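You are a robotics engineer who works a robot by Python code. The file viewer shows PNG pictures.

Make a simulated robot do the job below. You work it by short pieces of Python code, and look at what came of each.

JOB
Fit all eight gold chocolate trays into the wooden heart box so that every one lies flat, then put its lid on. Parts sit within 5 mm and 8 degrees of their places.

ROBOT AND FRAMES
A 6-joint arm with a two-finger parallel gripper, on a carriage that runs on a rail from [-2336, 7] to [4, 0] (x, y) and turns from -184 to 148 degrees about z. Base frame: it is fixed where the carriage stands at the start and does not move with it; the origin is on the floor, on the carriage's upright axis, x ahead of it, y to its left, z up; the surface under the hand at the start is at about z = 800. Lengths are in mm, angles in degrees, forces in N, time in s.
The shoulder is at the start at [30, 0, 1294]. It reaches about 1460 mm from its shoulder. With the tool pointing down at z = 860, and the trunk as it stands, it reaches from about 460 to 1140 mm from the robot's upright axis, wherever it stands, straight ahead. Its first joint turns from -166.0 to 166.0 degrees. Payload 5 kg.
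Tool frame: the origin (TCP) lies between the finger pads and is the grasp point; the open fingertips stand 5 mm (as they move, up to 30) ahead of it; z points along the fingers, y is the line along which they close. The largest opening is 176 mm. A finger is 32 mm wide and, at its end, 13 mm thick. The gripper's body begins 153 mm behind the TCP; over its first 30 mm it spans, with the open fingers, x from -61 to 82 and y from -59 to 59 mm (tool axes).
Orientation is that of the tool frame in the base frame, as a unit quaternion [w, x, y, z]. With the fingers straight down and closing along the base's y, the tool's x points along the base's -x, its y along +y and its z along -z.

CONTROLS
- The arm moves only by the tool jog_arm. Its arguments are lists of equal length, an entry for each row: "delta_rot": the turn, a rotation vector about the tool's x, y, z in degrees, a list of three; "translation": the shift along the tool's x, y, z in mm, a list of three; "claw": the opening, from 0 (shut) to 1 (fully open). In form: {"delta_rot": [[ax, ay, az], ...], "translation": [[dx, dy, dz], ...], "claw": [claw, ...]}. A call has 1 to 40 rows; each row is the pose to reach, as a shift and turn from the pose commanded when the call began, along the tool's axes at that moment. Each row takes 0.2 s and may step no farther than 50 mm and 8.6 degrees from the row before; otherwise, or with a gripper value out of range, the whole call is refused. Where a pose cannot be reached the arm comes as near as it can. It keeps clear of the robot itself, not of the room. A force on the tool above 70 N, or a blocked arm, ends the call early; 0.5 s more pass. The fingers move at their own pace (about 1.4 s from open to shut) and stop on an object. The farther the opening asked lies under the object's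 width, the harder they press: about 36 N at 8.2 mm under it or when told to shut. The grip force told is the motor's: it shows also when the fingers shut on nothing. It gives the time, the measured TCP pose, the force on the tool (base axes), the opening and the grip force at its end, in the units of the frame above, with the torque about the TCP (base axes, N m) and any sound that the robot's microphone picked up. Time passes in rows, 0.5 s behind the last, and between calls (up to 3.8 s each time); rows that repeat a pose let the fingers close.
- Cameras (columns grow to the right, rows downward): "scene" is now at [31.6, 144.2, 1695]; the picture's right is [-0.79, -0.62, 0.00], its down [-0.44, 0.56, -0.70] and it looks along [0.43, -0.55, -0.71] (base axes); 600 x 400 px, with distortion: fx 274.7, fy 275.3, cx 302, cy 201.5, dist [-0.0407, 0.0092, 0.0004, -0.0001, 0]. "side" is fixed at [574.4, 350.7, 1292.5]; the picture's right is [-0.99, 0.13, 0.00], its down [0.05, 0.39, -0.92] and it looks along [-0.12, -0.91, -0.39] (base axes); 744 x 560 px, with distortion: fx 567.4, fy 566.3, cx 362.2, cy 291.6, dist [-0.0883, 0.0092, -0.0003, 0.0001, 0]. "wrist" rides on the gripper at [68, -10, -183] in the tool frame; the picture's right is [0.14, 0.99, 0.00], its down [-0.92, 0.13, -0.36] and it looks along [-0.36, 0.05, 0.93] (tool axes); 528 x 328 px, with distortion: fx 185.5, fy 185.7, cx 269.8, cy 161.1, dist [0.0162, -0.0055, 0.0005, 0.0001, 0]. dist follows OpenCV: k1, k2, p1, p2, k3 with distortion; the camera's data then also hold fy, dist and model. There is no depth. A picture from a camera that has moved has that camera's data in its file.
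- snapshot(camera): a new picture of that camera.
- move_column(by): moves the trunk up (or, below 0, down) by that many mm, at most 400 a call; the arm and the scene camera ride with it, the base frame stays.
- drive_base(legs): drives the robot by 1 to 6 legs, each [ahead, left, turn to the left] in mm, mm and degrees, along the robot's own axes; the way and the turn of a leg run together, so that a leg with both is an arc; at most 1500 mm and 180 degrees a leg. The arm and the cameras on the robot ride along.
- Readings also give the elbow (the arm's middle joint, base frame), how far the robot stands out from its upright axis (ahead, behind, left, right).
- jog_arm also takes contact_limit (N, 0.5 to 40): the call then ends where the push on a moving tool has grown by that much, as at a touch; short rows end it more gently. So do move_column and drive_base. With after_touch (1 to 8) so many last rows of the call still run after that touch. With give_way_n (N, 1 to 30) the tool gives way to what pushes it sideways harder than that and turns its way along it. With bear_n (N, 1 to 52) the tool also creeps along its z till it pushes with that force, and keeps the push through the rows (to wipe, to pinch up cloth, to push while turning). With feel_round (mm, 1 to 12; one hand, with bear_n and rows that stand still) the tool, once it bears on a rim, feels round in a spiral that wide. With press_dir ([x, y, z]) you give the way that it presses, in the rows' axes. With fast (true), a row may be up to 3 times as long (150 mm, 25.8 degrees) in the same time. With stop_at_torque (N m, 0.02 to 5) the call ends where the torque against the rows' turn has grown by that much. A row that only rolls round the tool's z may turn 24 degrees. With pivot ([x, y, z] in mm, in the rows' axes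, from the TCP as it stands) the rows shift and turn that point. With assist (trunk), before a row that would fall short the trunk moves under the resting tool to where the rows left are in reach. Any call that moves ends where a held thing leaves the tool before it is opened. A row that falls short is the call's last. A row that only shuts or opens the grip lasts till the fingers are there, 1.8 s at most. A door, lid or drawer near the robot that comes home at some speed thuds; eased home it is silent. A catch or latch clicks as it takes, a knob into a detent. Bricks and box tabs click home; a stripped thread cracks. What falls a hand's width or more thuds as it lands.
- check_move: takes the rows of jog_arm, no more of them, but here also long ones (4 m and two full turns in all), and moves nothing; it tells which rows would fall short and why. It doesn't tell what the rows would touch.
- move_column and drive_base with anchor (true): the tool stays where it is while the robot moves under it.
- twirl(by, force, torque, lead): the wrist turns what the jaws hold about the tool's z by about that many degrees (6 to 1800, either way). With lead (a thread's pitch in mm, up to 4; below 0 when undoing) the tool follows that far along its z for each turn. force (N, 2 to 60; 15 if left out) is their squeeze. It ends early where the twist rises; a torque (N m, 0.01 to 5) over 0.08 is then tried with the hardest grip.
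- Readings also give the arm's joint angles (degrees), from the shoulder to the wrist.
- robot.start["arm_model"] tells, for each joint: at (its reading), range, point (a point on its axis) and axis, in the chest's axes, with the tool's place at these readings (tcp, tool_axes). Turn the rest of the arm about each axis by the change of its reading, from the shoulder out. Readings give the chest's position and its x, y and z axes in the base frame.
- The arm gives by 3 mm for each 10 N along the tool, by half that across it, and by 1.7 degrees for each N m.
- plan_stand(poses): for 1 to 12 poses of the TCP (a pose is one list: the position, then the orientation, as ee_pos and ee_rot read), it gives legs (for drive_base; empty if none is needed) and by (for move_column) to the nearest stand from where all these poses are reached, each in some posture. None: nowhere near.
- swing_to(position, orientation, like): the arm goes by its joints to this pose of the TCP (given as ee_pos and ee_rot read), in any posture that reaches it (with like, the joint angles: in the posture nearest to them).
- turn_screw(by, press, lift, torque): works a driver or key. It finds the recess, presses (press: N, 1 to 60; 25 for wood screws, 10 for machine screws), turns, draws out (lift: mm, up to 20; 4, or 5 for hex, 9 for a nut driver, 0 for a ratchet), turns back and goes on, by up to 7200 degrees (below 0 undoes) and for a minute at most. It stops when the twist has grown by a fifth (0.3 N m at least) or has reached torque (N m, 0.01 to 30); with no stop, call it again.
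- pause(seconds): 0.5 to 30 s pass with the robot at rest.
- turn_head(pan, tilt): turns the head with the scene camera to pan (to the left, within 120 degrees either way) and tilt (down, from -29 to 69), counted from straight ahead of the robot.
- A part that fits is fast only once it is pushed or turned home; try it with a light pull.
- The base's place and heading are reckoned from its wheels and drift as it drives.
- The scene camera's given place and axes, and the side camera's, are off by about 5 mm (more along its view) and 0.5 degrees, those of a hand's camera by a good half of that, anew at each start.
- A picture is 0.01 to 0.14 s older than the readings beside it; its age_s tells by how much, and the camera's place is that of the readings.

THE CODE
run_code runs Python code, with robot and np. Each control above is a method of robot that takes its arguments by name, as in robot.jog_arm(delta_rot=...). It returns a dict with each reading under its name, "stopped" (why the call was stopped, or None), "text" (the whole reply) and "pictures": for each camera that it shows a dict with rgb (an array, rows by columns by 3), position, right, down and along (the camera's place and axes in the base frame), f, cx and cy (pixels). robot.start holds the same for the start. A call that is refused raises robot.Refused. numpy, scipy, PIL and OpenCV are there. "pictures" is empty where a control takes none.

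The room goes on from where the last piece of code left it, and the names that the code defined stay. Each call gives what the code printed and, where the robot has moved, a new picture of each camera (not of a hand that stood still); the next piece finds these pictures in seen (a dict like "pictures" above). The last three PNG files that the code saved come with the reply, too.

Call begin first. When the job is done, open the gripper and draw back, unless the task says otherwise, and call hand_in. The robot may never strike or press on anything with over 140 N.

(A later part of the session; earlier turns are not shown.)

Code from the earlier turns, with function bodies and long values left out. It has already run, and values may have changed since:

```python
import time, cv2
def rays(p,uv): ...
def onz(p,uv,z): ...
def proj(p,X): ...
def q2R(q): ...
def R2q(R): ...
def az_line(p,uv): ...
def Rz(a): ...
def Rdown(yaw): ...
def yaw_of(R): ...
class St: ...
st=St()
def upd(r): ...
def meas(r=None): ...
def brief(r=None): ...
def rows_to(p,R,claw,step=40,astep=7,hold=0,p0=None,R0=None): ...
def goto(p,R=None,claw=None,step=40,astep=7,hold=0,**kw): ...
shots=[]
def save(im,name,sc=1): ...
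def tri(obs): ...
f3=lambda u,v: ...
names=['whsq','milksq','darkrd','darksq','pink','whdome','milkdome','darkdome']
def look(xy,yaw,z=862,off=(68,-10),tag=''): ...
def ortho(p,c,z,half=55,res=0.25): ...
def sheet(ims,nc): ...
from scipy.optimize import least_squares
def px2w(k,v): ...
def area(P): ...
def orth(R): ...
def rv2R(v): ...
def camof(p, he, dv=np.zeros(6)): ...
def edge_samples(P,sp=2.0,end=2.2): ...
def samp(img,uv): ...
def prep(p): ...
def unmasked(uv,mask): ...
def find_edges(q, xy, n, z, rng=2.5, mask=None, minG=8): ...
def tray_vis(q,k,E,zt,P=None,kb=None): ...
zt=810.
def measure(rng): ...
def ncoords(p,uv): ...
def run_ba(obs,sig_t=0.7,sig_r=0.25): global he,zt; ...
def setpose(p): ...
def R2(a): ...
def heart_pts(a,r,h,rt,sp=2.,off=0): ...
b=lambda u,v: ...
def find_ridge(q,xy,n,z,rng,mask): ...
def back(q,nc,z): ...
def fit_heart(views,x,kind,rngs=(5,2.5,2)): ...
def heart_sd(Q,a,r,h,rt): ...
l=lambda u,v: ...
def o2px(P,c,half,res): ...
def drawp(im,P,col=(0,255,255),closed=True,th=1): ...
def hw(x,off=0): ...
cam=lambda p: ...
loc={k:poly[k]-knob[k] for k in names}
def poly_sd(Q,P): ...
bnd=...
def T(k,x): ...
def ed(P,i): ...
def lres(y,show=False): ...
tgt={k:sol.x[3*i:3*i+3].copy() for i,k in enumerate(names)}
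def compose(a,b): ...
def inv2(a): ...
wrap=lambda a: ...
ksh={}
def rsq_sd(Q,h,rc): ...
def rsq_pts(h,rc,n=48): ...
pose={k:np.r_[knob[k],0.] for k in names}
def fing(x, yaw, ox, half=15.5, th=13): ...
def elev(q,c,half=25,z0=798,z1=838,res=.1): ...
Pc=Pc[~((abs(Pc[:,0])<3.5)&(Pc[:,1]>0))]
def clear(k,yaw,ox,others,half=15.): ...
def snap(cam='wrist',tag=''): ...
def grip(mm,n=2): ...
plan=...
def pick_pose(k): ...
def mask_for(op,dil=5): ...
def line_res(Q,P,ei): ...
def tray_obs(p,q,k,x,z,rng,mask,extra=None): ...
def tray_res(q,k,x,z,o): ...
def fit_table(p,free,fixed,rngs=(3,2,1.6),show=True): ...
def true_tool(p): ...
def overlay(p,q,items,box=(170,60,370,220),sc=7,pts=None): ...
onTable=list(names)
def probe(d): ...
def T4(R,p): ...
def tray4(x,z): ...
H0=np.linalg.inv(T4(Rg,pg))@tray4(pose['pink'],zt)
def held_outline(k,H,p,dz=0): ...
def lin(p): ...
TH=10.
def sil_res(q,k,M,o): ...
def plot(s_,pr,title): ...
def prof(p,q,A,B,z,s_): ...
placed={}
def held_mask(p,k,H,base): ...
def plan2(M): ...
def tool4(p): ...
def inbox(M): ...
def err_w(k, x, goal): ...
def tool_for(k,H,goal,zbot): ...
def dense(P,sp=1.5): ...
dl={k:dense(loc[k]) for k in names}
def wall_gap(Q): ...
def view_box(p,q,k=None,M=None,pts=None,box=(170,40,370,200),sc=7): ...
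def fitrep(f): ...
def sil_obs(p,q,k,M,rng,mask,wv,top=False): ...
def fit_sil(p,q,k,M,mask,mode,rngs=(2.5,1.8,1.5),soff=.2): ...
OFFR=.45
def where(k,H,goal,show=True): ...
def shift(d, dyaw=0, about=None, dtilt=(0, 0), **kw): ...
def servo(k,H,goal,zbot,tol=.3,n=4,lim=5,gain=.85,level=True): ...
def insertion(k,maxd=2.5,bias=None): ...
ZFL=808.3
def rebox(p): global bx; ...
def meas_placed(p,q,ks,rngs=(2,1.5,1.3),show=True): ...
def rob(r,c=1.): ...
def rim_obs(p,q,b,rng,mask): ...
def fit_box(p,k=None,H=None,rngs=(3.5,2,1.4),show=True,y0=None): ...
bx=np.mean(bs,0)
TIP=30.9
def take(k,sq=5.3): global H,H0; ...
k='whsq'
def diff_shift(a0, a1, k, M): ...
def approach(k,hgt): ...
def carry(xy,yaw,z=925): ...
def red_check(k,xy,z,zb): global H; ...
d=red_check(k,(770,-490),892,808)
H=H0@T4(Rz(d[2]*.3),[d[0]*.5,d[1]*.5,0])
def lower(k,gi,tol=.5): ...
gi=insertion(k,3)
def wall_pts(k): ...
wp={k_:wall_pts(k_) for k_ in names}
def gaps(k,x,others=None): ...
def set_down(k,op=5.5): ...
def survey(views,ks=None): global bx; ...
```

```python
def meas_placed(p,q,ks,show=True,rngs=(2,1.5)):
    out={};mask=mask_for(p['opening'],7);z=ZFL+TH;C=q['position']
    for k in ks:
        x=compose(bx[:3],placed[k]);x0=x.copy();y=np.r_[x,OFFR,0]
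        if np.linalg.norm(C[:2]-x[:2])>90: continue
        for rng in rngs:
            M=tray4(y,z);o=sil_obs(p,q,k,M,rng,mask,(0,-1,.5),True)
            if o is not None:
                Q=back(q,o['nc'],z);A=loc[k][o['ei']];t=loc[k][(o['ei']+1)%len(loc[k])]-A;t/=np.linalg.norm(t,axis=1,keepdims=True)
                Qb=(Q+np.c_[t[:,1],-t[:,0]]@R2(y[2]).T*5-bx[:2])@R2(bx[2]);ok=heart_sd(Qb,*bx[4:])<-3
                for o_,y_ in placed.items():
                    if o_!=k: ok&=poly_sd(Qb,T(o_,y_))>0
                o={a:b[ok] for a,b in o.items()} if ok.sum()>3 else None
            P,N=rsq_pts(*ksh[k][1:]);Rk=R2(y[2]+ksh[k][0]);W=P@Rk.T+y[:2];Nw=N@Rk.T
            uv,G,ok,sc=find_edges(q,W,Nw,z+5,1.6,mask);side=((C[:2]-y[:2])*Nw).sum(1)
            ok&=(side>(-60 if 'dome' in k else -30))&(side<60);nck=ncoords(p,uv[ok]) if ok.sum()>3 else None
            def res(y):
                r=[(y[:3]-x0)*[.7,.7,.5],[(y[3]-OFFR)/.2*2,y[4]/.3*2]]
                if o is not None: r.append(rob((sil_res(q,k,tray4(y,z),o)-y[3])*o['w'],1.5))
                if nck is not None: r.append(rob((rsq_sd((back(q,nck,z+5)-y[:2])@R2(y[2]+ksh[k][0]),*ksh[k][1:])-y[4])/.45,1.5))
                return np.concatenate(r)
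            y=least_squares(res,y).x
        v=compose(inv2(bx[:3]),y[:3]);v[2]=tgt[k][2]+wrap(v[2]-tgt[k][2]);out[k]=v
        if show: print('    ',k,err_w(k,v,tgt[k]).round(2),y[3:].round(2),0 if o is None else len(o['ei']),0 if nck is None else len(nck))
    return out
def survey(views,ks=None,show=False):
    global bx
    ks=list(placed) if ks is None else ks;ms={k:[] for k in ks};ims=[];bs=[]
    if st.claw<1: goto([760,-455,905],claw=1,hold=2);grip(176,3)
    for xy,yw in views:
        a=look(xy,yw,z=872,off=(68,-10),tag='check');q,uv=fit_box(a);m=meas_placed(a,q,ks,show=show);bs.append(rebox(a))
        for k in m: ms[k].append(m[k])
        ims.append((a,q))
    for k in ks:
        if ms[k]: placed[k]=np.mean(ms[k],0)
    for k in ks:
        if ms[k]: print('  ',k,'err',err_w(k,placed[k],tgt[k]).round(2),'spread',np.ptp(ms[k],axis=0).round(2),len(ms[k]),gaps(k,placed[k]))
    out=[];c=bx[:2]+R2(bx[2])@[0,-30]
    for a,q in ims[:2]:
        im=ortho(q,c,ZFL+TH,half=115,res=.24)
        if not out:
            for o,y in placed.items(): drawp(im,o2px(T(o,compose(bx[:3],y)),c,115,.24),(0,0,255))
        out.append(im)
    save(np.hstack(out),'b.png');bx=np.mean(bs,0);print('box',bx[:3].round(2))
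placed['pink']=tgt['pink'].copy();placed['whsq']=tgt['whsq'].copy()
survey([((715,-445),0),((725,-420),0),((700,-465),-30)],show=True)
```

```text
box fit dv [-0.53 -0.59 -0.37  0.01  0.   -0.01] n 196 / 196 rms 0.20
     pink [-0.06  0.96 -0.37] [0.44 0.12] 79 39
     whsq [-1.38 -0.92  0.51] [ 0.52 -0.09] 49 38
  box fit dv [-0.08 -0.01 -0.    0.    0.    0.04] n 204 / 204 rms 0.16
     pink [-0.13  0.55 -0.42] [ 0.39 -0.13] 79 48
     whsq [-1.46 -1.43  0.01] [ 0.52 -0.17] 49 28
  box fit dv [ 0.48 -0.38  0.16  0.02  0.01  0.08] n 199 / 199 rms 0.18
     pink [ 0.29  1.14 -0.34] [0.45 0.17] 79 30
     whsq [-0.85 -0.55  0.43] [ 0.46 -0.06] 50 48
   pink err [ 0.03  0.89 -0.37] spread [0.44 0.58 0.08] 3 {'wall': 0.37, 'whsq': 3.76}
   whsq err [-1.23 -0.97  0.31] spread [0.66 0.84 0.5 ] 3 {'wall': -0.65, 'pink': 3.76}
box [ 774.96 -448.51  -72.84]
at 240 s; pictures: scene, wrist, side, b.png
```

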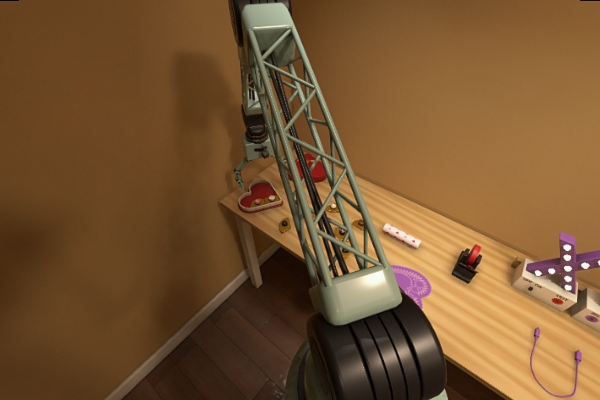

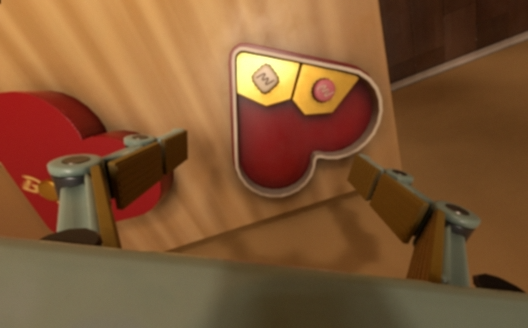

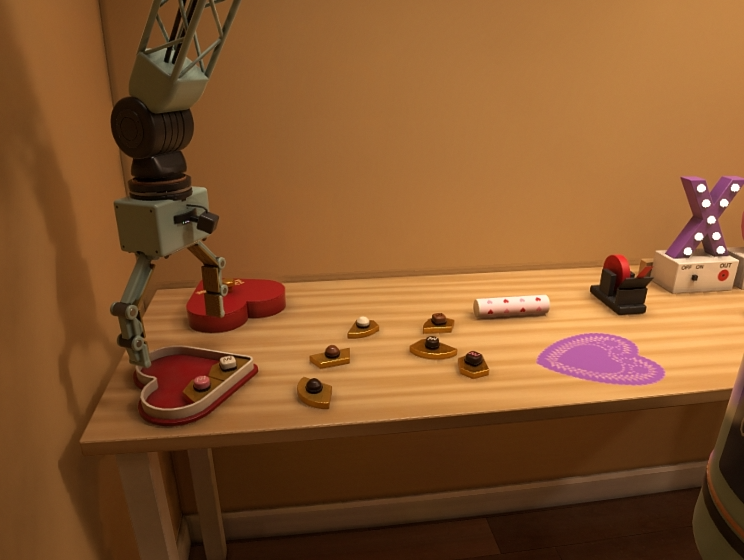

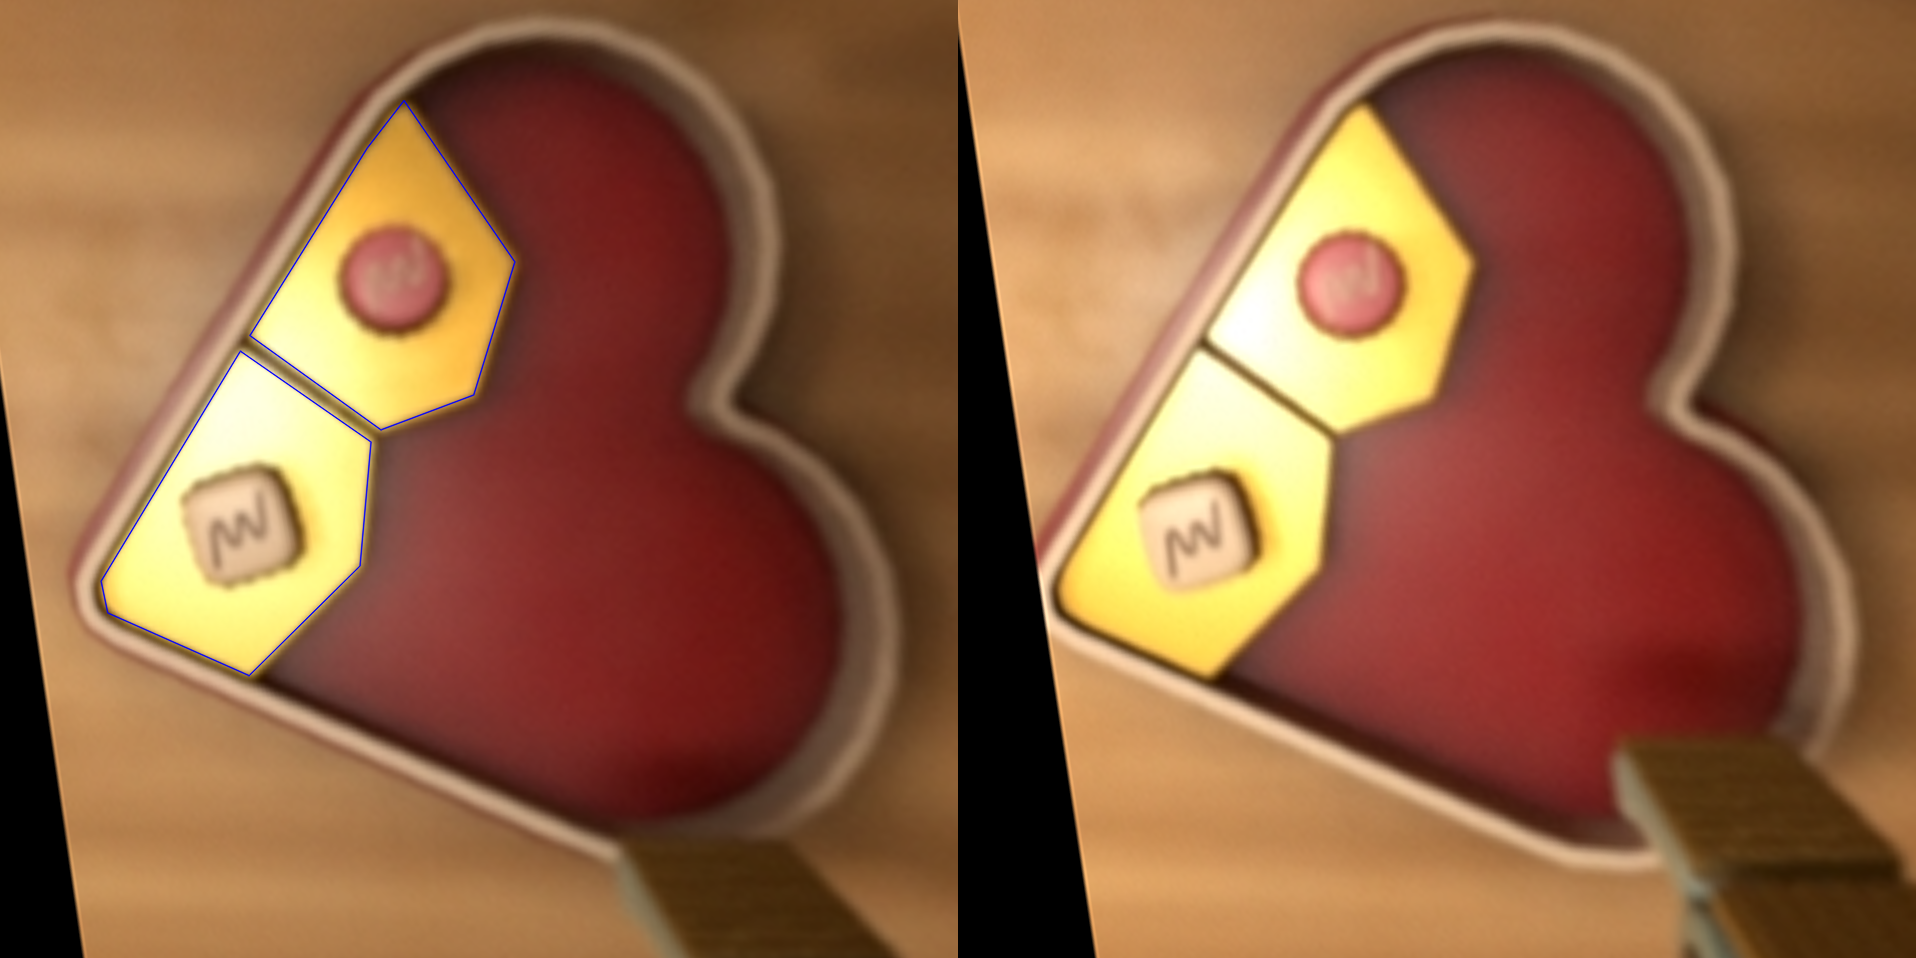

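```python
c=R2(bx[2])@np.array([62,-64.])+bx[:2];print(c,heart_sd(np.array([[62,-64.]]),*bx[4:]))
goto([*c,905],-24,step=20);grip(34,3);brief()
yw=66
goto([*c,880],yw,hold=2);goto([*c,862],yw,step=6,hold=2,contact_limit=4)
def zrest():
    a=snap(tag='z');return a['pt'][2]
z0=zrest();print('z',z0,'cmd',st.cp[2])
log=[]
for i in range(18):
    r=goto(st.cp+[0,0,-.6],hold=4);F=r['mean force'][2];log.append((round(st.cp[2],1),round(zrest(),1),F))
    if F>3.5: break
print(log)
goto([*c,885],step=10,hold=1)
```

```text
[ 732.10757168 -526.63316454] [1.69745182]
pos [ 733.2 -525.2  907.2] yaw -24.01 tilt 0.26 F [0.1, 0.3, -0.2] M [0.04, 0.01, 0.02] open 34.4 grip 0.1 stop None
z 861.6391915960915 cmd 862.0
[(861.4, 861.5, 0.09), (860.8, 861.5, 0.11), (860.2, 860.1, -0.02), (859.6, 860.1, 0.35), (859.0, 859.2, 0.21), (858.4, 859.2, 0.36), (857.8, 858.1, -0.2), (857.2, 858.2, 0.19), (856.6, 856.2, 0.24), (856.0, 856.2, -0.03), (855.4, 855.5, 0.22), (854.8, 855.0, 2.43), (854.2, 854.9, 2.69), (853.6, 854.1, 4.76)]
at 264 s; pictures: scene, wrist, side
```

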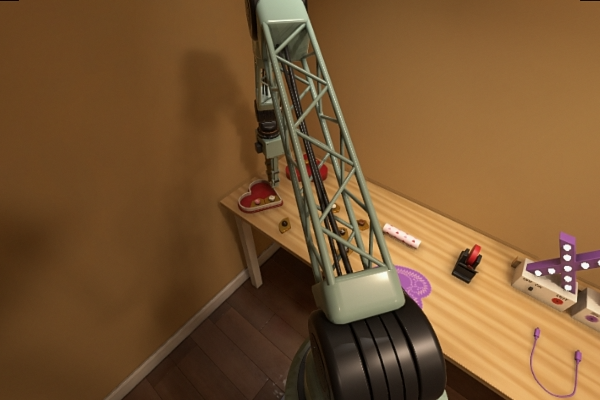

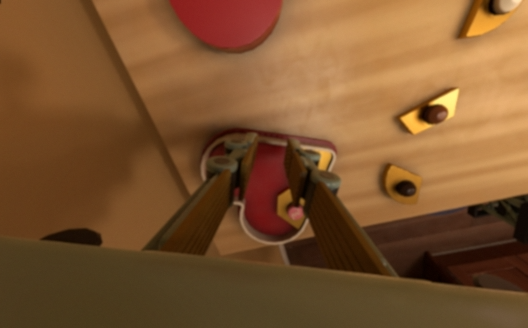

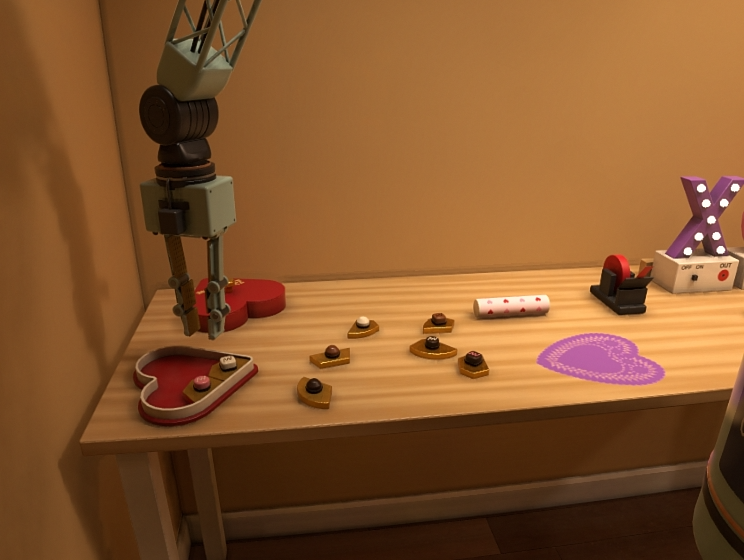

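```python
sc_=(1058-824.6)/(1058-bx[3]);bx[3]=824.6;bx[4:]*=sc_;print(sc_,bx.round(2))
def lres2(y): return lres(np.r_[y,2.9])
sol=least_squares(lres2,np.r_[np.ravel([tgt[k] for k in names]),2]);print('gap',sol.x[-1],sol.fun.std())
old={k:tgt[k].copy() for k in names};tgt={k:sol.x[3*i:3*i+3].copy() for i,k in enumerate(names)}
for k in names: print(k,(tgt[k]-old[k]).round(2),gaps(k,tgt[k],tgt))
chk=[p for p in shots if p['tag']=='check'][-3:];ms={k:[] for k in placed}
for a in chk:
    q,uv=fit_box(a);m=meas_placed(a,q,list(placed))
    for k in m: ms[k].append(m[k])
placed['pink']=np.mean(ms['pink'][:2],0);placed['whsq']=np.mean([ms['whsq'][0],ms['whsq'][2]],0)
for k in placed: print(k,err_w(k,placed[k],tgt[k]).round(2),gaps(k,placed[k]))
k='darkdome'
if approach(k,2.5): take(k)
```

```text
1.003609813955706 [ 774.96 -448.51  -72.84  824.6    47.02   52.02  114.85   11.83]
gap 2.3763964634236068 0.10643701022081602
whsq [-0.03 -0.72 -0.03] {'wall': 0.66, 'darksq': 2.38, 'pink': 2.37, 'milkdome': 2.29}
milksq [-0.18  0.43 -0.15] {'wall': 0.48, 'darksq': 2.3, 'pink': 2.4, 'whdome': 2.1, 'darkdome': 2.21}
darkrd [ 0.7   0.08 -0.08] {'wall': 0.39, 'darksq': 2.16, 'whdome': 2.36, 'milkdome': 2.37}
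darksq [ 0.08 -0.05 -0.03] {'wall': 35.08, 'whsq': 2.38, 'milksq': 2.3, 'darkrd': 2.16, 'pink': 2.29, 'whdome': 2.45, 'milkdome': 2.29}
pink [-0.48 -0.25  0.03] {'wall': 0.57, 'whsq': 2.37, 'milksq': 2.4, 'darksq': 2.29, 'darkdome': 2.25}
whdome [ 0.28  0.55 -0.12] {'wall': 0.39, 'milksq': 2.1, 'darkrd': 2.36, 'darksq': 2.45}
milkdome [ 0.45 -0.43 -0.02] {'wall': 0.88, 'whsq': 2.29, 'darkrd': 2.37, 'darksq': 2.29}
darkdome [-0.69  0.3   0.02] {'wall': 0.73, 'milksq': 2.21, 'pink': 2.25}
  box fit dv [-0.68 -0.26 -0.38  0.01  0.01 -0.04] n 195 / 195 rms 0.20
     pink [ 0.1   0.59 -0.4 ] [0.44 0.12] 79 39
     whsq [-0.9  -0.73  0.55] [ 0.52 -0.09] 49 38
  box fit dv [-0.19  0.41 -0.01  0.    0.    0.  ] n 205 / 205 rms 0.16
     pink [ 0.06  0.27 -0.45] [ 0.39 -0.13] 79 48
     whsq [-0.96 -1.16  0.04] [ 0.52 -0.16] 49 28
  box fit dv [ 0.23 -0.11  0.15  0.02  0.01  0.04] n 200 / 200 rms 0.18
     pink [ 0.39  0.7  -0.37] [0.44 0.17] 79 30
     whsq [-0.43 -0.43  0.46] [ 0.46 -0.06] 50 48
pink [ 0.08  0.43 -0.42] {'wall': 0.53, 'whsq': 3.38}
whsq [-0.66 -0.58  0.5 ] {'wall': -0.21, 'pink': 3.38}
dv [ 1.    0.31  0.    0.01 -0.02 -0.01] {'milkdome': (51, 0.21), 'darkdome': (15, 0.3)}
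darkdome moved by [ 0.    0.   -0.81]
  at [-0.08 -0.22] tips above tray 10.8 rot err [-0.18 -0.21  0.03] None
  at [-0.33 -0.18] tips above tray 2.7 rot err [-0.15 -0.1   0.03] None
pos [ 548.8 -400.   842.9] yaw 23.77 tilt 0.23 F [0.1, -0.6, 0.5] M [0.01, -0.03, 0.01] open 23.6 grip 17.5 stop None
  shift on closing [ 0.23 -0.73 -3.2 ]
  in hand [-6.3  -0.77 33.56]
pos [ 550.3 -401.8  923.6] yaw 23.77 tilt 0.41 F [0.8, -0.2, -0.7] M [0.05, 0.05, 0.01] open 23.6 grip 18.0 stop None
at 277 s; pictures: scene, wrist, side
```

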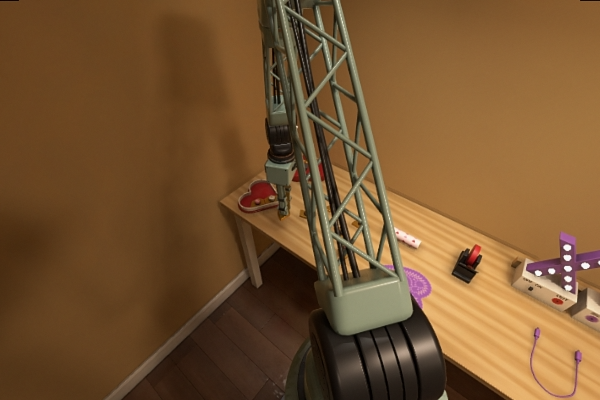

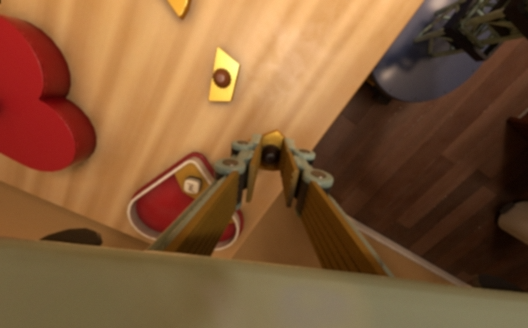

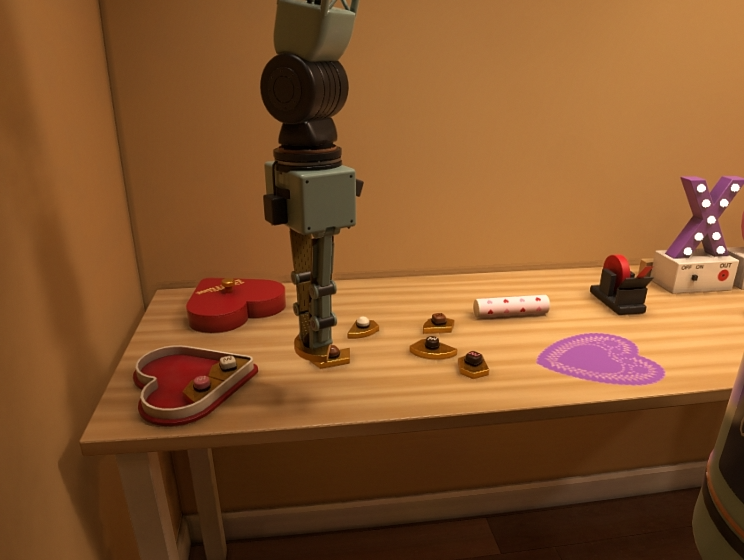

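```python
_save=save
def save(im,name,sc=1):
    if im.shape[1]*sc>1990: im=cv2.resize(im,None,fx=1990/im.shape[1],fy=1990/im.shape[1],interpolation=cv2.INTER_AREA);sc=1
    _save(im,name,sc)
ag=[p for p in shots if p['tag']=='gripped'][-1];ah=[p for p in shots if p['tag']=='held'][-1]
ims=[overlay(p,cam(p),[(T(k,pose[k]),zt,(0,255,255))],(225,115,315,190),10) for p in(st.a0,ag)]
save(np.hstack(ims),'b.png')
d=red_check(k,(790,-490),885,808);brief();sdp=snap('side');uv=proj(sdp,[st.cp-[0,0,35]])[0].round().astype(int)
save(np.hstack([st.red,cv2.resize(sdp['rgb'][uv[1]-40:uv[1]+30,uv[0]-40:uv[0]+40],None,fx=9,fy=9,interpolation=cv2.INTER_CUBIC)]),'a.png')
```

```text
red check [-0.21  0.81  4.54  0.53] n 36 rms 0.18 sd [0.38 0.66 2.47 0.15]
pos [ 787.8 -509.8  884.6] yaw 72.43 tilt 0.34 F [0.1, -0.2, -0.4] M [0.01, 0.02, -0.03] open 23.6 grip 18.1 stop None
at 281 s; pictures: scene, wrist, side, b.png, a.png
```

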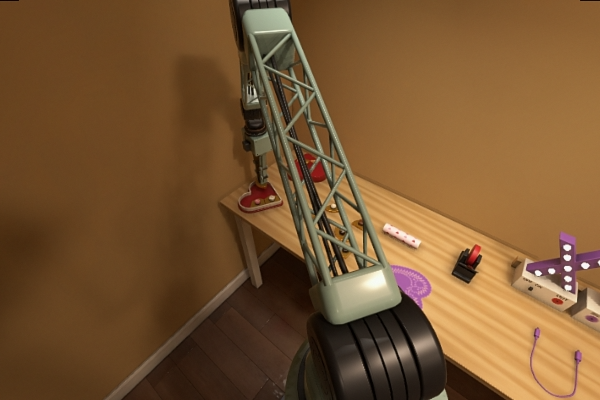

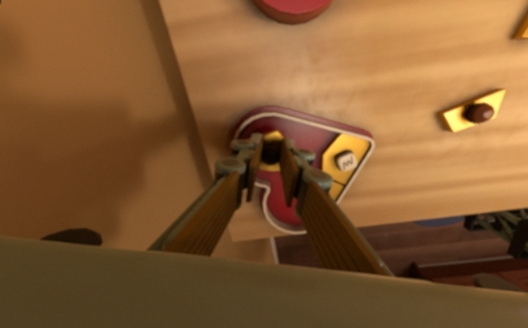

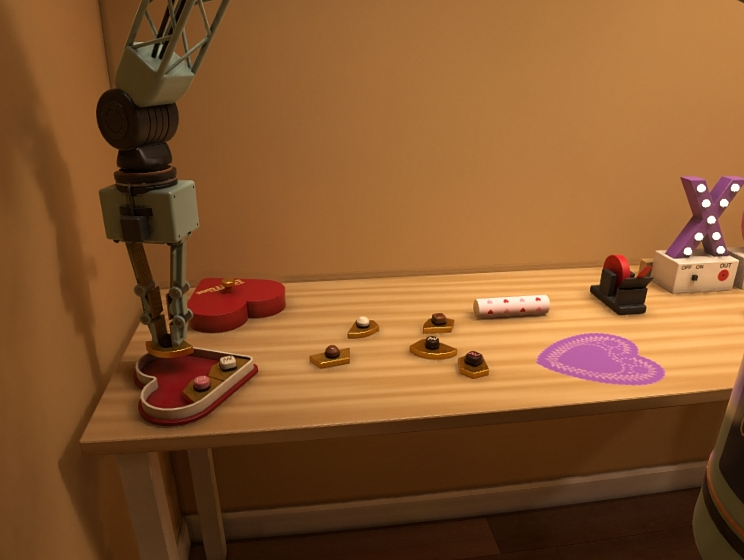

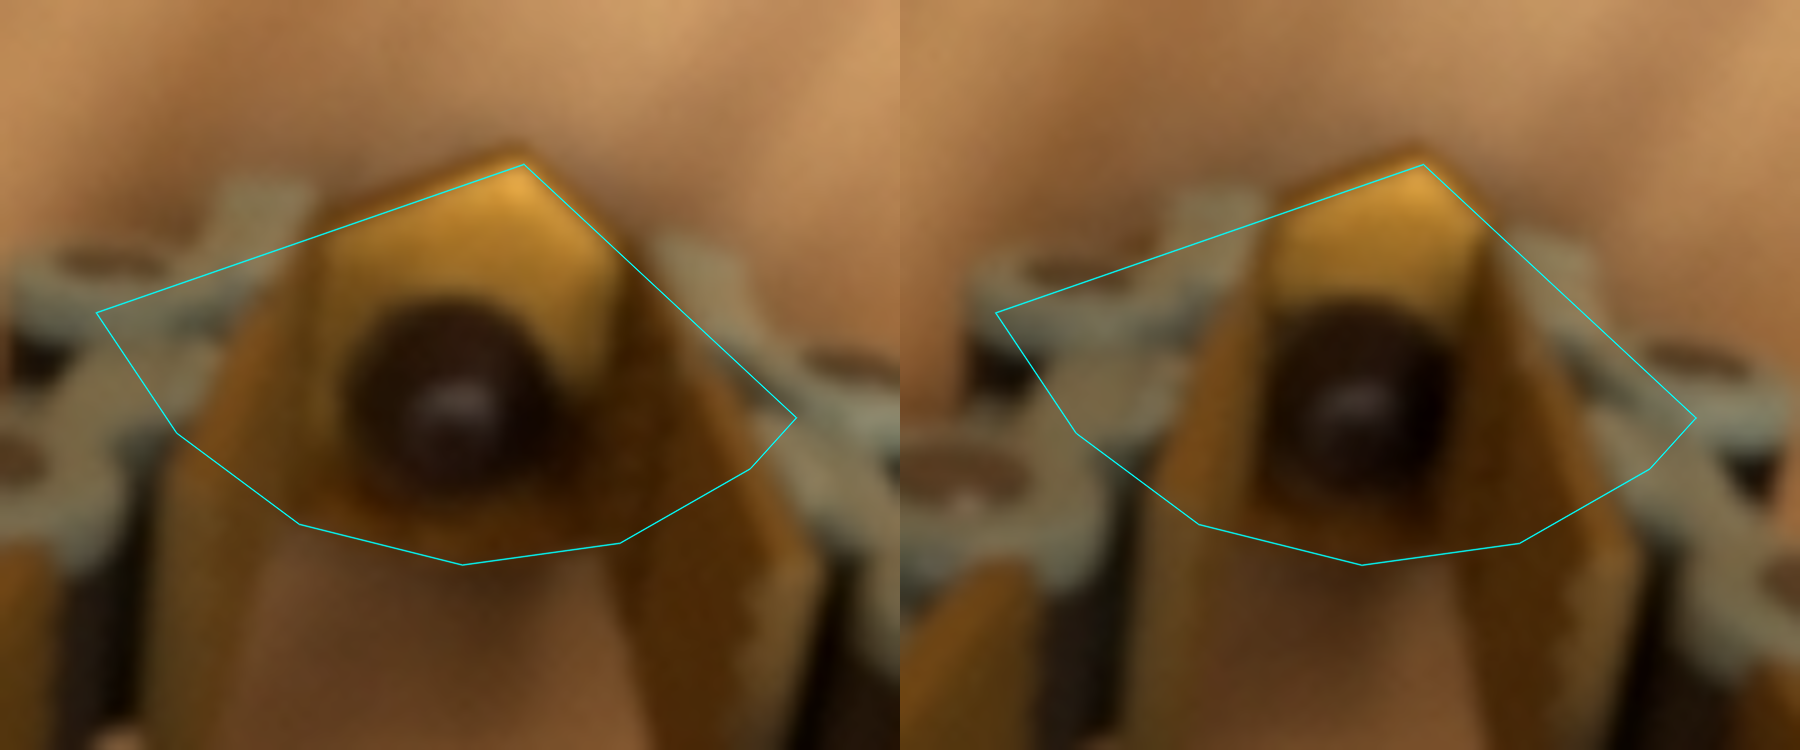

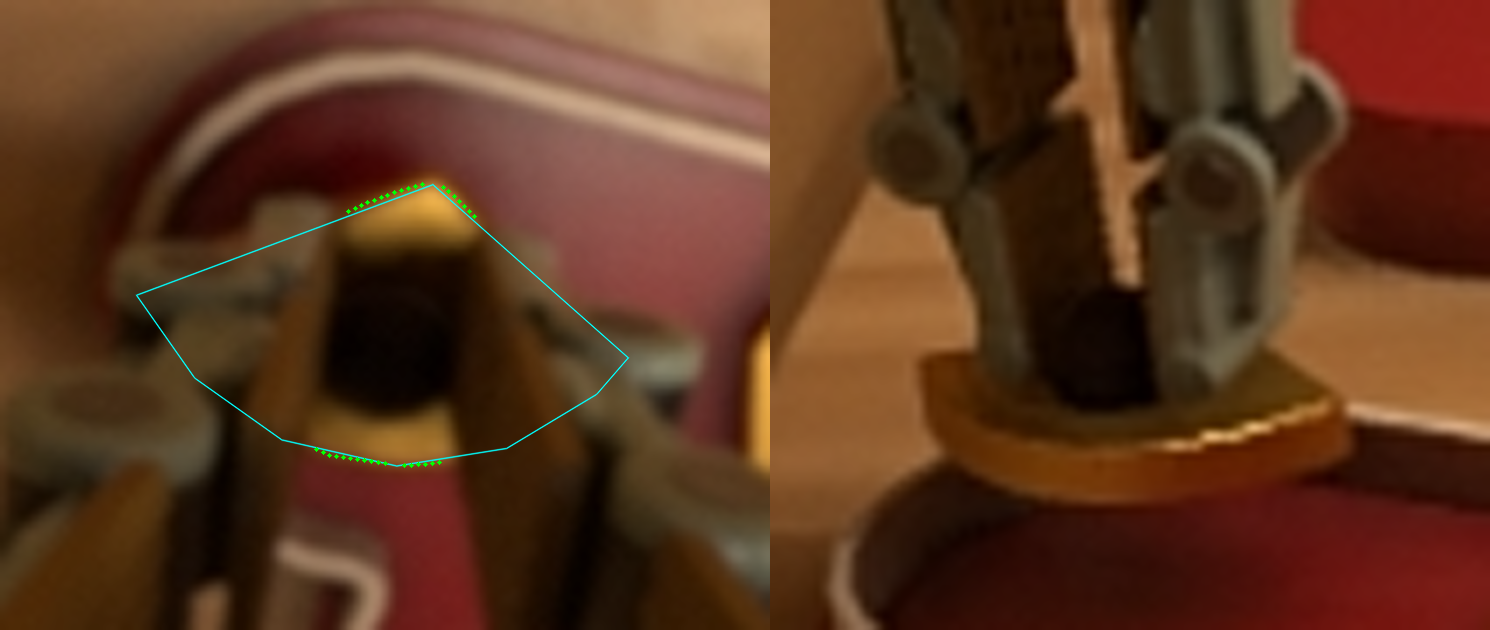

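```python
def diff_shift(a0,a1,k,M):
    q=cam(a0);mask=mask_for(34.5,7)|mask_for(24,7);E=edge_samples(loc[k],1.2,2);x=plan2(M);xy=E[:,1:3]@R2(x[2]).T+x[:2];n=E[:,3:5]@R2(x[2]).T
    s_=np.arange(-3,3.01,.25);uv=proj(q,np.c_[xy,np.full(len(xy),zt)]);ok=unmasked(uv,mask)&(np.linalg.norm(xy-x[:2],axis=1)>16)
    ok&=unmasked(proj(q,np.c_[xy+2.5*n,np.full(len(xy),zt)]),mask)&unmasked(proj(q,np.c_[xy-2.5*n,np.full(len(xy),zt)]),mask)
    E=E[ok];L=E[:,None,1:3]+E[:,None,3:5]*s_[None,:,None]
    def pr(p,d):
        W=(L.reshape(-1,2)@R2(d[2]).T+d[:2])@R2(x[2]).T+x[:2];v=samp(prep(p),proj(q,np.c_[W,np.full(len(W),zt)])).reshape(len(E),-1,3)
        v=np.log(v.clip(0)+25);return v-v.mean(1,keepdims=True)
    A=pr(a0,np.zeros(3))
    return least_squares(lambda d:np.r_[rob((pr(a1,d)-A).ravel()/.03,2)/7,d/[.6,.6,.5]],np.zeros(3),jac='3-point').x
M=tray4(pose[k],zt);dd=diff_shift(st.a0,ag,k,M);print(dd)
H0=np.linalg.inv(tool4(ag))@M@T4(Rz(dd[2]),[dd[0],dd[1],0]);H=H0;print(H0[:3,3])
def fit_red(a,k,H,prior=(.4,.4,.6)):
    q=cam(a);M=tool4(a)@H;mask=mask_for(a['opening']);y=np.r_[0,0,0,OFFR];Mx=lambda y:M@T4(Rz(y[2]),[y[0],y[1],0])
    for rng in(2.2,1.5):
        o=sil_obs(a,q,k,Mx(y),rng,mask,(0,-1,.5),True)
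        y=least_squares(lambda y:np.r_[rob((sil_res(q,k,Mx(y),o)-y[3])*o['w'],1.5),(y[3]-OFFR)/.2*2,y[:3]/prior*2],y).x
    e=sil_res(q,k,Mx(y),o)-y[3];print('  red fit',y.round(2),'n',len(e),'rms %.2f'%e.std());return H@T4(Rz(y[2]),[y[0],y[1],0])
ar=[p for p in shots if p['tag']=='red'][-1];H=fit_red(ar,k,H0);print(H[:3,3])
def fclear(k,x,H,op=24.):
    # finger clearance to the wall and to placed chocolates, tray at box pose x
    Mt=tray4(compose(bx[:3],x),ZFL+TH)@np.linalg.inv(H)
    F=np.array([[u,sg*v,TIP] for sg in(1,-1) for u in np.linspace(-16,16,9) for v in(op/2,op/2+6.5,op/2+13.5)])@Mt[:3,:3].T+Mt[:3,3];Q=(F[:,:2]-bx[:2])@R2(bx[2])
    out={'wall':-poly_sd(Q,Pc*sc_).max()}
    for o,y in placed.items():
        if o!=k: out[o]=rsq_sd((Q-y[:2])@R2(y[2]+ksh[o][0]),*ksh[o][1:]).min()
    return {a:round(float(b),1) for a,b in out.items() if b<12}
gi=insertion(k,3);print(gi-tgt[k],gaps(k,gi),'at target',gaps(k,tgt[k]),'fingers',fclear(k,gi,H),fclear(k,tgt[k],H,29.5))
```

```text
[ 0.07097848 -0.06534928 -0.65003886]
[-6.41957295 -0.10809506 33.55489181]
  red fit [ 0.08 -0.15  0.18  0.54] n 35 rms 0.22
[-6.42564929 -0.28063715 33.55541711]
[ 0.5 -0.5  0. ] {'wall': 1.14, 'pink': 1.31} at target {'wall': 0.73, 'pink': 1.93} fingers {'wall': 6.3, 'pink': 9.5} {'wall': 4.1, 'pink': 9.8}
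at 281 s; pictures: none, as the robot has not moved
```

```python
from scipy.optimize import minimize
def raw_gaps(k,x):
    Pk=T(k,x);g=[wall_gap(wp[k]@R2(x[2]).T+x[:2]).min()-.3]
    if k in('milksq','whdome'): g.append(np.linalg.norm(dl[k]@R2(x[2]).T+x[:2]-CLEFT,axis=1).min()-CLR+.5 if poly_sd(CLEFT[None],Pk)[0]>0 else -3)
    for o,y in placed.items():
        if o!=k and np.linalg.norm(y[:2]-x[:2])<85: Po=T(o,y);g.append(min(poly_sd(Pk,Po).min(),poly_sd(Po,Pk).min())-.8)
    return np.array(g)
CLEFT=np.array([0,29.]);CLR=min(np.linalg.norm(dl[k_]@R2(tgt[k_][2]).T+tgt[k_][:2]-CLEFT,axis=1).min() for k_ in('milksq','whdome'));print(CLR)
def insertion(k,maxd=4.5,cap=2.2):
    P0=T(k,tgt[k])
    def cost(d):
        x=tgt[k]+d;m=np.linalg.norm(T(k,x)-P0,axis=1).max();fc=min(list(fclear(k,x,H).values())+[9]) if H[2,3]<38 else 9
        return -min(raw_gaps(k,x).min(),cap)+.08*m+5*max(0,m-maxd)+max(0,2.2-fc)
    rng=np.random.default_rng(0);c=rng.uniform(-1,1,(300,3))*[3,3,3];c=c[np.argsort([cost(d) for d in c])[:3]]
    b=min((minimize(cost,d,method='Nelder-Mead',options=dict(xatol=.03,fatol=.01)) for d in c),key=lambda s:s.fun);return tgt[k]+b.x
def home(k,gi,goal=None):
    goal=tgt[k] if goal is None else goal
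    servo(k,H,(gi*.35+goal*.65),810.3,tol=.6,n=1,level=False)
    return servo(k,H,goal,810.3,tol=.4,n=3,level=False,gain=.7)
gi=insertion(k);print((gi-tgt[k]).round(2),gaps(k,gi),'fingers',fclear(k,gi,H))
if lower(k,gi,tol=.7): home(k,gi)
save(view_box(st.a,st.q,k,st.M,box=(180,60,370,200)),'a.png')
```

```text
4.09783694841815
[ 0.7  -0.03 -1.07] {'wall': 1.06, 'pink': 1.57} fingers {'wall': 6.2, 'pink': 10.1}
  err [-1.34  0.63 -0.07] zbot 842.6 tilt [0.16 0.19] gaps {'wall': -0.19, 'pink': 0.81} dv [-0.8 -0.5 -0.1] n 152 F [0.1, -0.6, -0.3]
  err [-0.15 -1.02 -0.08] zbot 829.1 tilt [-0.15  0.07] gaps {'wall': 1.35, 'pink': 0.87} dv [-1.1 -0.1 -0. ] n 143 F [1.0, -0.2, -0.9]
  err [ 0.52 -0.34 -0.05] zbot 829.3 tilt [-0.16  0.03] gaps {'wall': 0.61, 'pink': 1.8} dv [-0.3 -0.3 -0. ] n 142 F [0.5, -0.9, 0.2]
  err [ 0.57 -0.3  -0.05] zbot 821.1 tilt [-0.19  0.05] gaps {'wall': 0.55, 'pink': 1.87} dv [-0.1  0.2 -0.1] n 133 F [-0.2, 1.0, 0.0]
  err [ 1.25  0.1  -0.04] zbot 811.0 tilt [-0.18  0.09] gaps {'wall': -0.17, 'pink': 2.66} dv [-1.6 -0.  -0.1] n 125 F [0.2, 0.0, -1.0]
  err [ 1.35 -0.34 -0.73] zbot 811.0 tilt [-0.18  0.09] gaps {'wall': -0.16, 'pink': 2.64} dv [-1.6 -0.  -0. ] n 126 F [0.2, 0.0, -1.0]
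  err [-0.58  0.22  0.04] zbot 810.2 tilt [-0.13 -0.  ] gaps {'wall': 0.4, 'pink': 1.52} dv [-0.3  0.5 -0. ] n 123 F [0.1, -0.2, -0.4]
  err [-0.52 -0.02 -0.33] zbot 810.2 tilt [-0.13 -0.  ] gaps {'wall': 0.41, 'pink': 1.52} dv [-0.3  0.5 -0. ] n 124 F [0.1, -0.2, -0.4]
  err [-0.44 -0.06 -0.33] zbot 810.1 tilt [-0.13 -0.  ] gaps {'wall': 0.48, 'pink': 1.56} dv [-0.3  0.6 -0. ] n 124 F [-0.5, -0.1, -0.4]
  err [ 0.2  -0.85  0.16] zbot 809.9 tilt [-0.2  0.1] gaps {'wall': 0.59, 'pink': 1.53} dv [-0.3  0.6  0. ] n 134 F [0.0, 0.2, -0.5]
  err [ 0.94 -0.23  0.16] zbot 810.7 tilt [-0.24  0.08] gaps {'wall': -0.23, 'pink': 2.48} dv [-0.5 -0.8 -0. ] n 126 F [0.2, 0.2, -0.2]
at 293 s; pictures: scene, wrist, side, a.png
```

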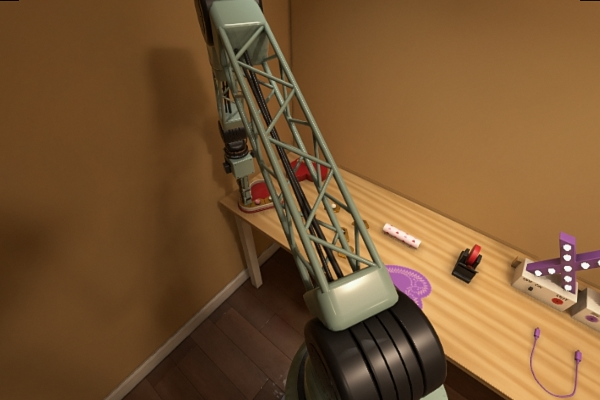

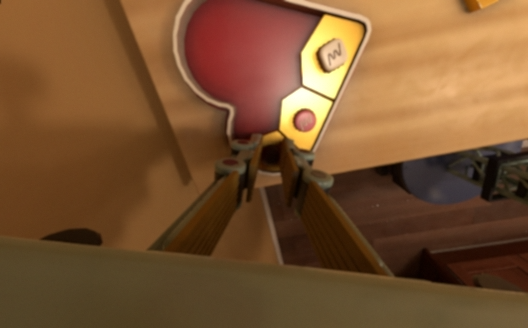

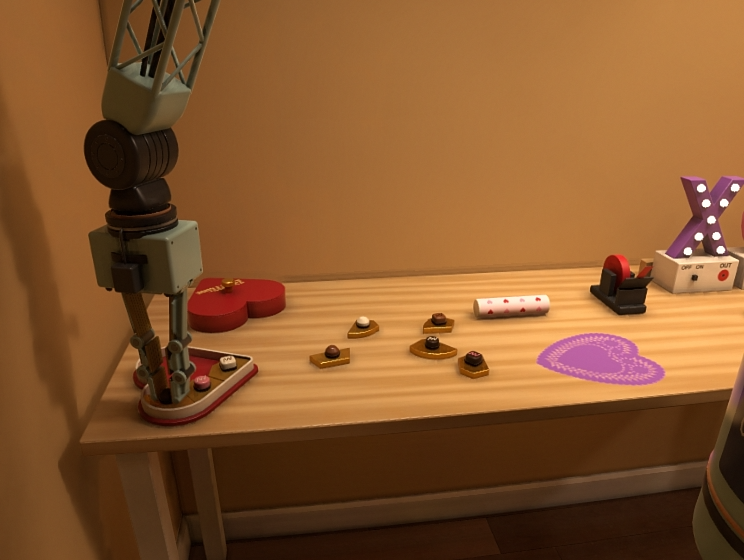

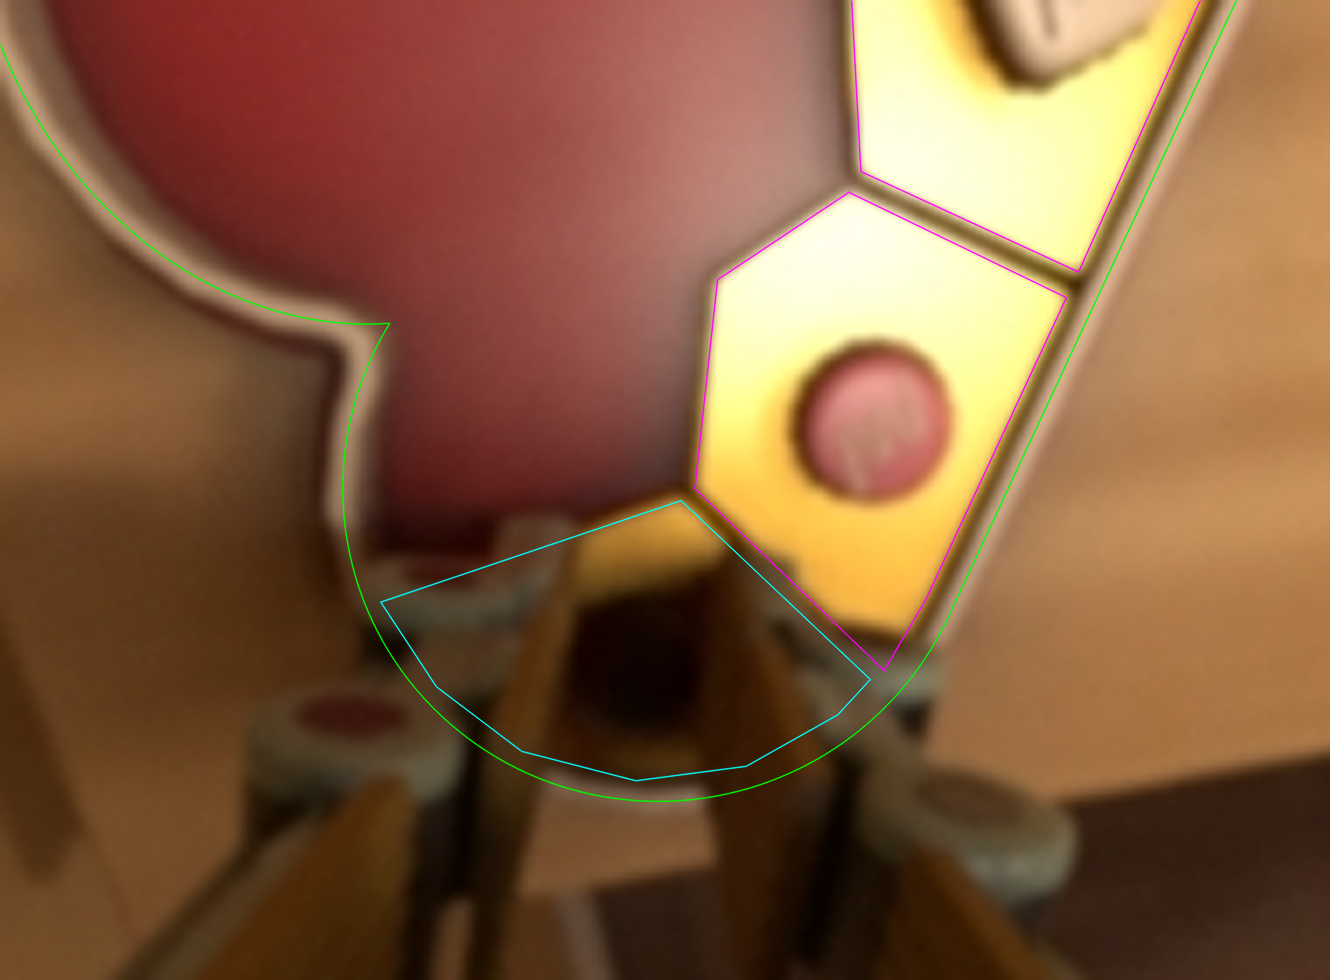

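```python
for i in range(3):
    e,z=where(k,H,tgt[k],show=False);want=np.array([.1,.3])
    if np.linalg.norm(e[:2]-want)<.4: break
    r=shift([*((want-e[:2])*.7),0],hold=4);where(k,H,tgt[k]);print('    F',r['mean force'])
if set_down(k): survey([((765,-395),0),((740,-420),0)])
```

```text
err [0.34 0.51 0.16] zbot 809.8 tilt [-0.24  0.09] gaps {'wall': 0.16, 'pink': 2.41} dv [-0.3  0.4 -0. ] n 123 F [0.0, -0.1, -0.4]
    F [0.04, -0.13, -0.08]
  err [0.28 0.55 0.16] zbot 808.8 tilt [-0.2   0.05] gaps {'wall': 0.18, 'pink': 2.38} dv [-0.8  0.9 -0.1] n 120 F [1.1, 0.2, -0.5]
    F [ 0.19 -0.06 -0.41]
  err [0.33 0.53 0.15] zbot 808.8 tilt [-0.2   0.06] gaps {'wall': 0.16, 'pink': 2.42} dv [-0.8  0.9 -0.1] n 123 F [0.3, 0.0, -0.1]
    F [ 0.35  0.01 -0.58]
  err [-0.17  0.79  0.13] zbot 808.5 tilt [-0.28  0.05] gaps {'wall': -0.02, 'pink': 2.16} dv [-0.6  0.4 -0.1] n 120 F [0.4, -2.6, 0.1]
    F [ 0.66 -1.36 -0.51]
  err [-0.14  0.78  0.13] zbot 808.4 tilt [-0.23  0.05] gaps {'wall': 0.0, 'pink': 2.18} dv [-0.6  0.5 -0.1] n 120 F [-0.4, -0.8, 2.7]
    F [ 0.15 -0.65  2.45]
pos [ 767.9 -384.5  851. ] yaw 69.64 tilt 0.36 F [-0.3, 0.9, 0.0] M [0.01, -0.04, 0.01] open 29.4 grip 0.1 stop None
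  box fit dv [-1.36 -0.51 -0.41  0.02 -0.01  0.03] n 142 / 142 rms 0.15
  box fit dv [-0.38 -0.49 -0.41  0.01  0.   -0.03] n 187 / 187 rms 0.14
   pink err [-0.5  -0.12 -0.03] spread [0.29 0.47 0.58] 2 {'wall': 0.33, 'whsq': 3.38, 'darkdome': 2.75}
   whsq err [-1.07 -1.1   0.45] spread [0. 0. 0.] 1 {'wall': -0.83, 'pink': 3.38}
   darkdome err [-0.38  0.75  0.56] spread [0.16 0.56 0.53] 2 {'wall': 0.08, 'pink': 2.75}
box [ 775.82 -448.    -72.84]
at 309 s; pictures: scene, wrist, side, b.png
```

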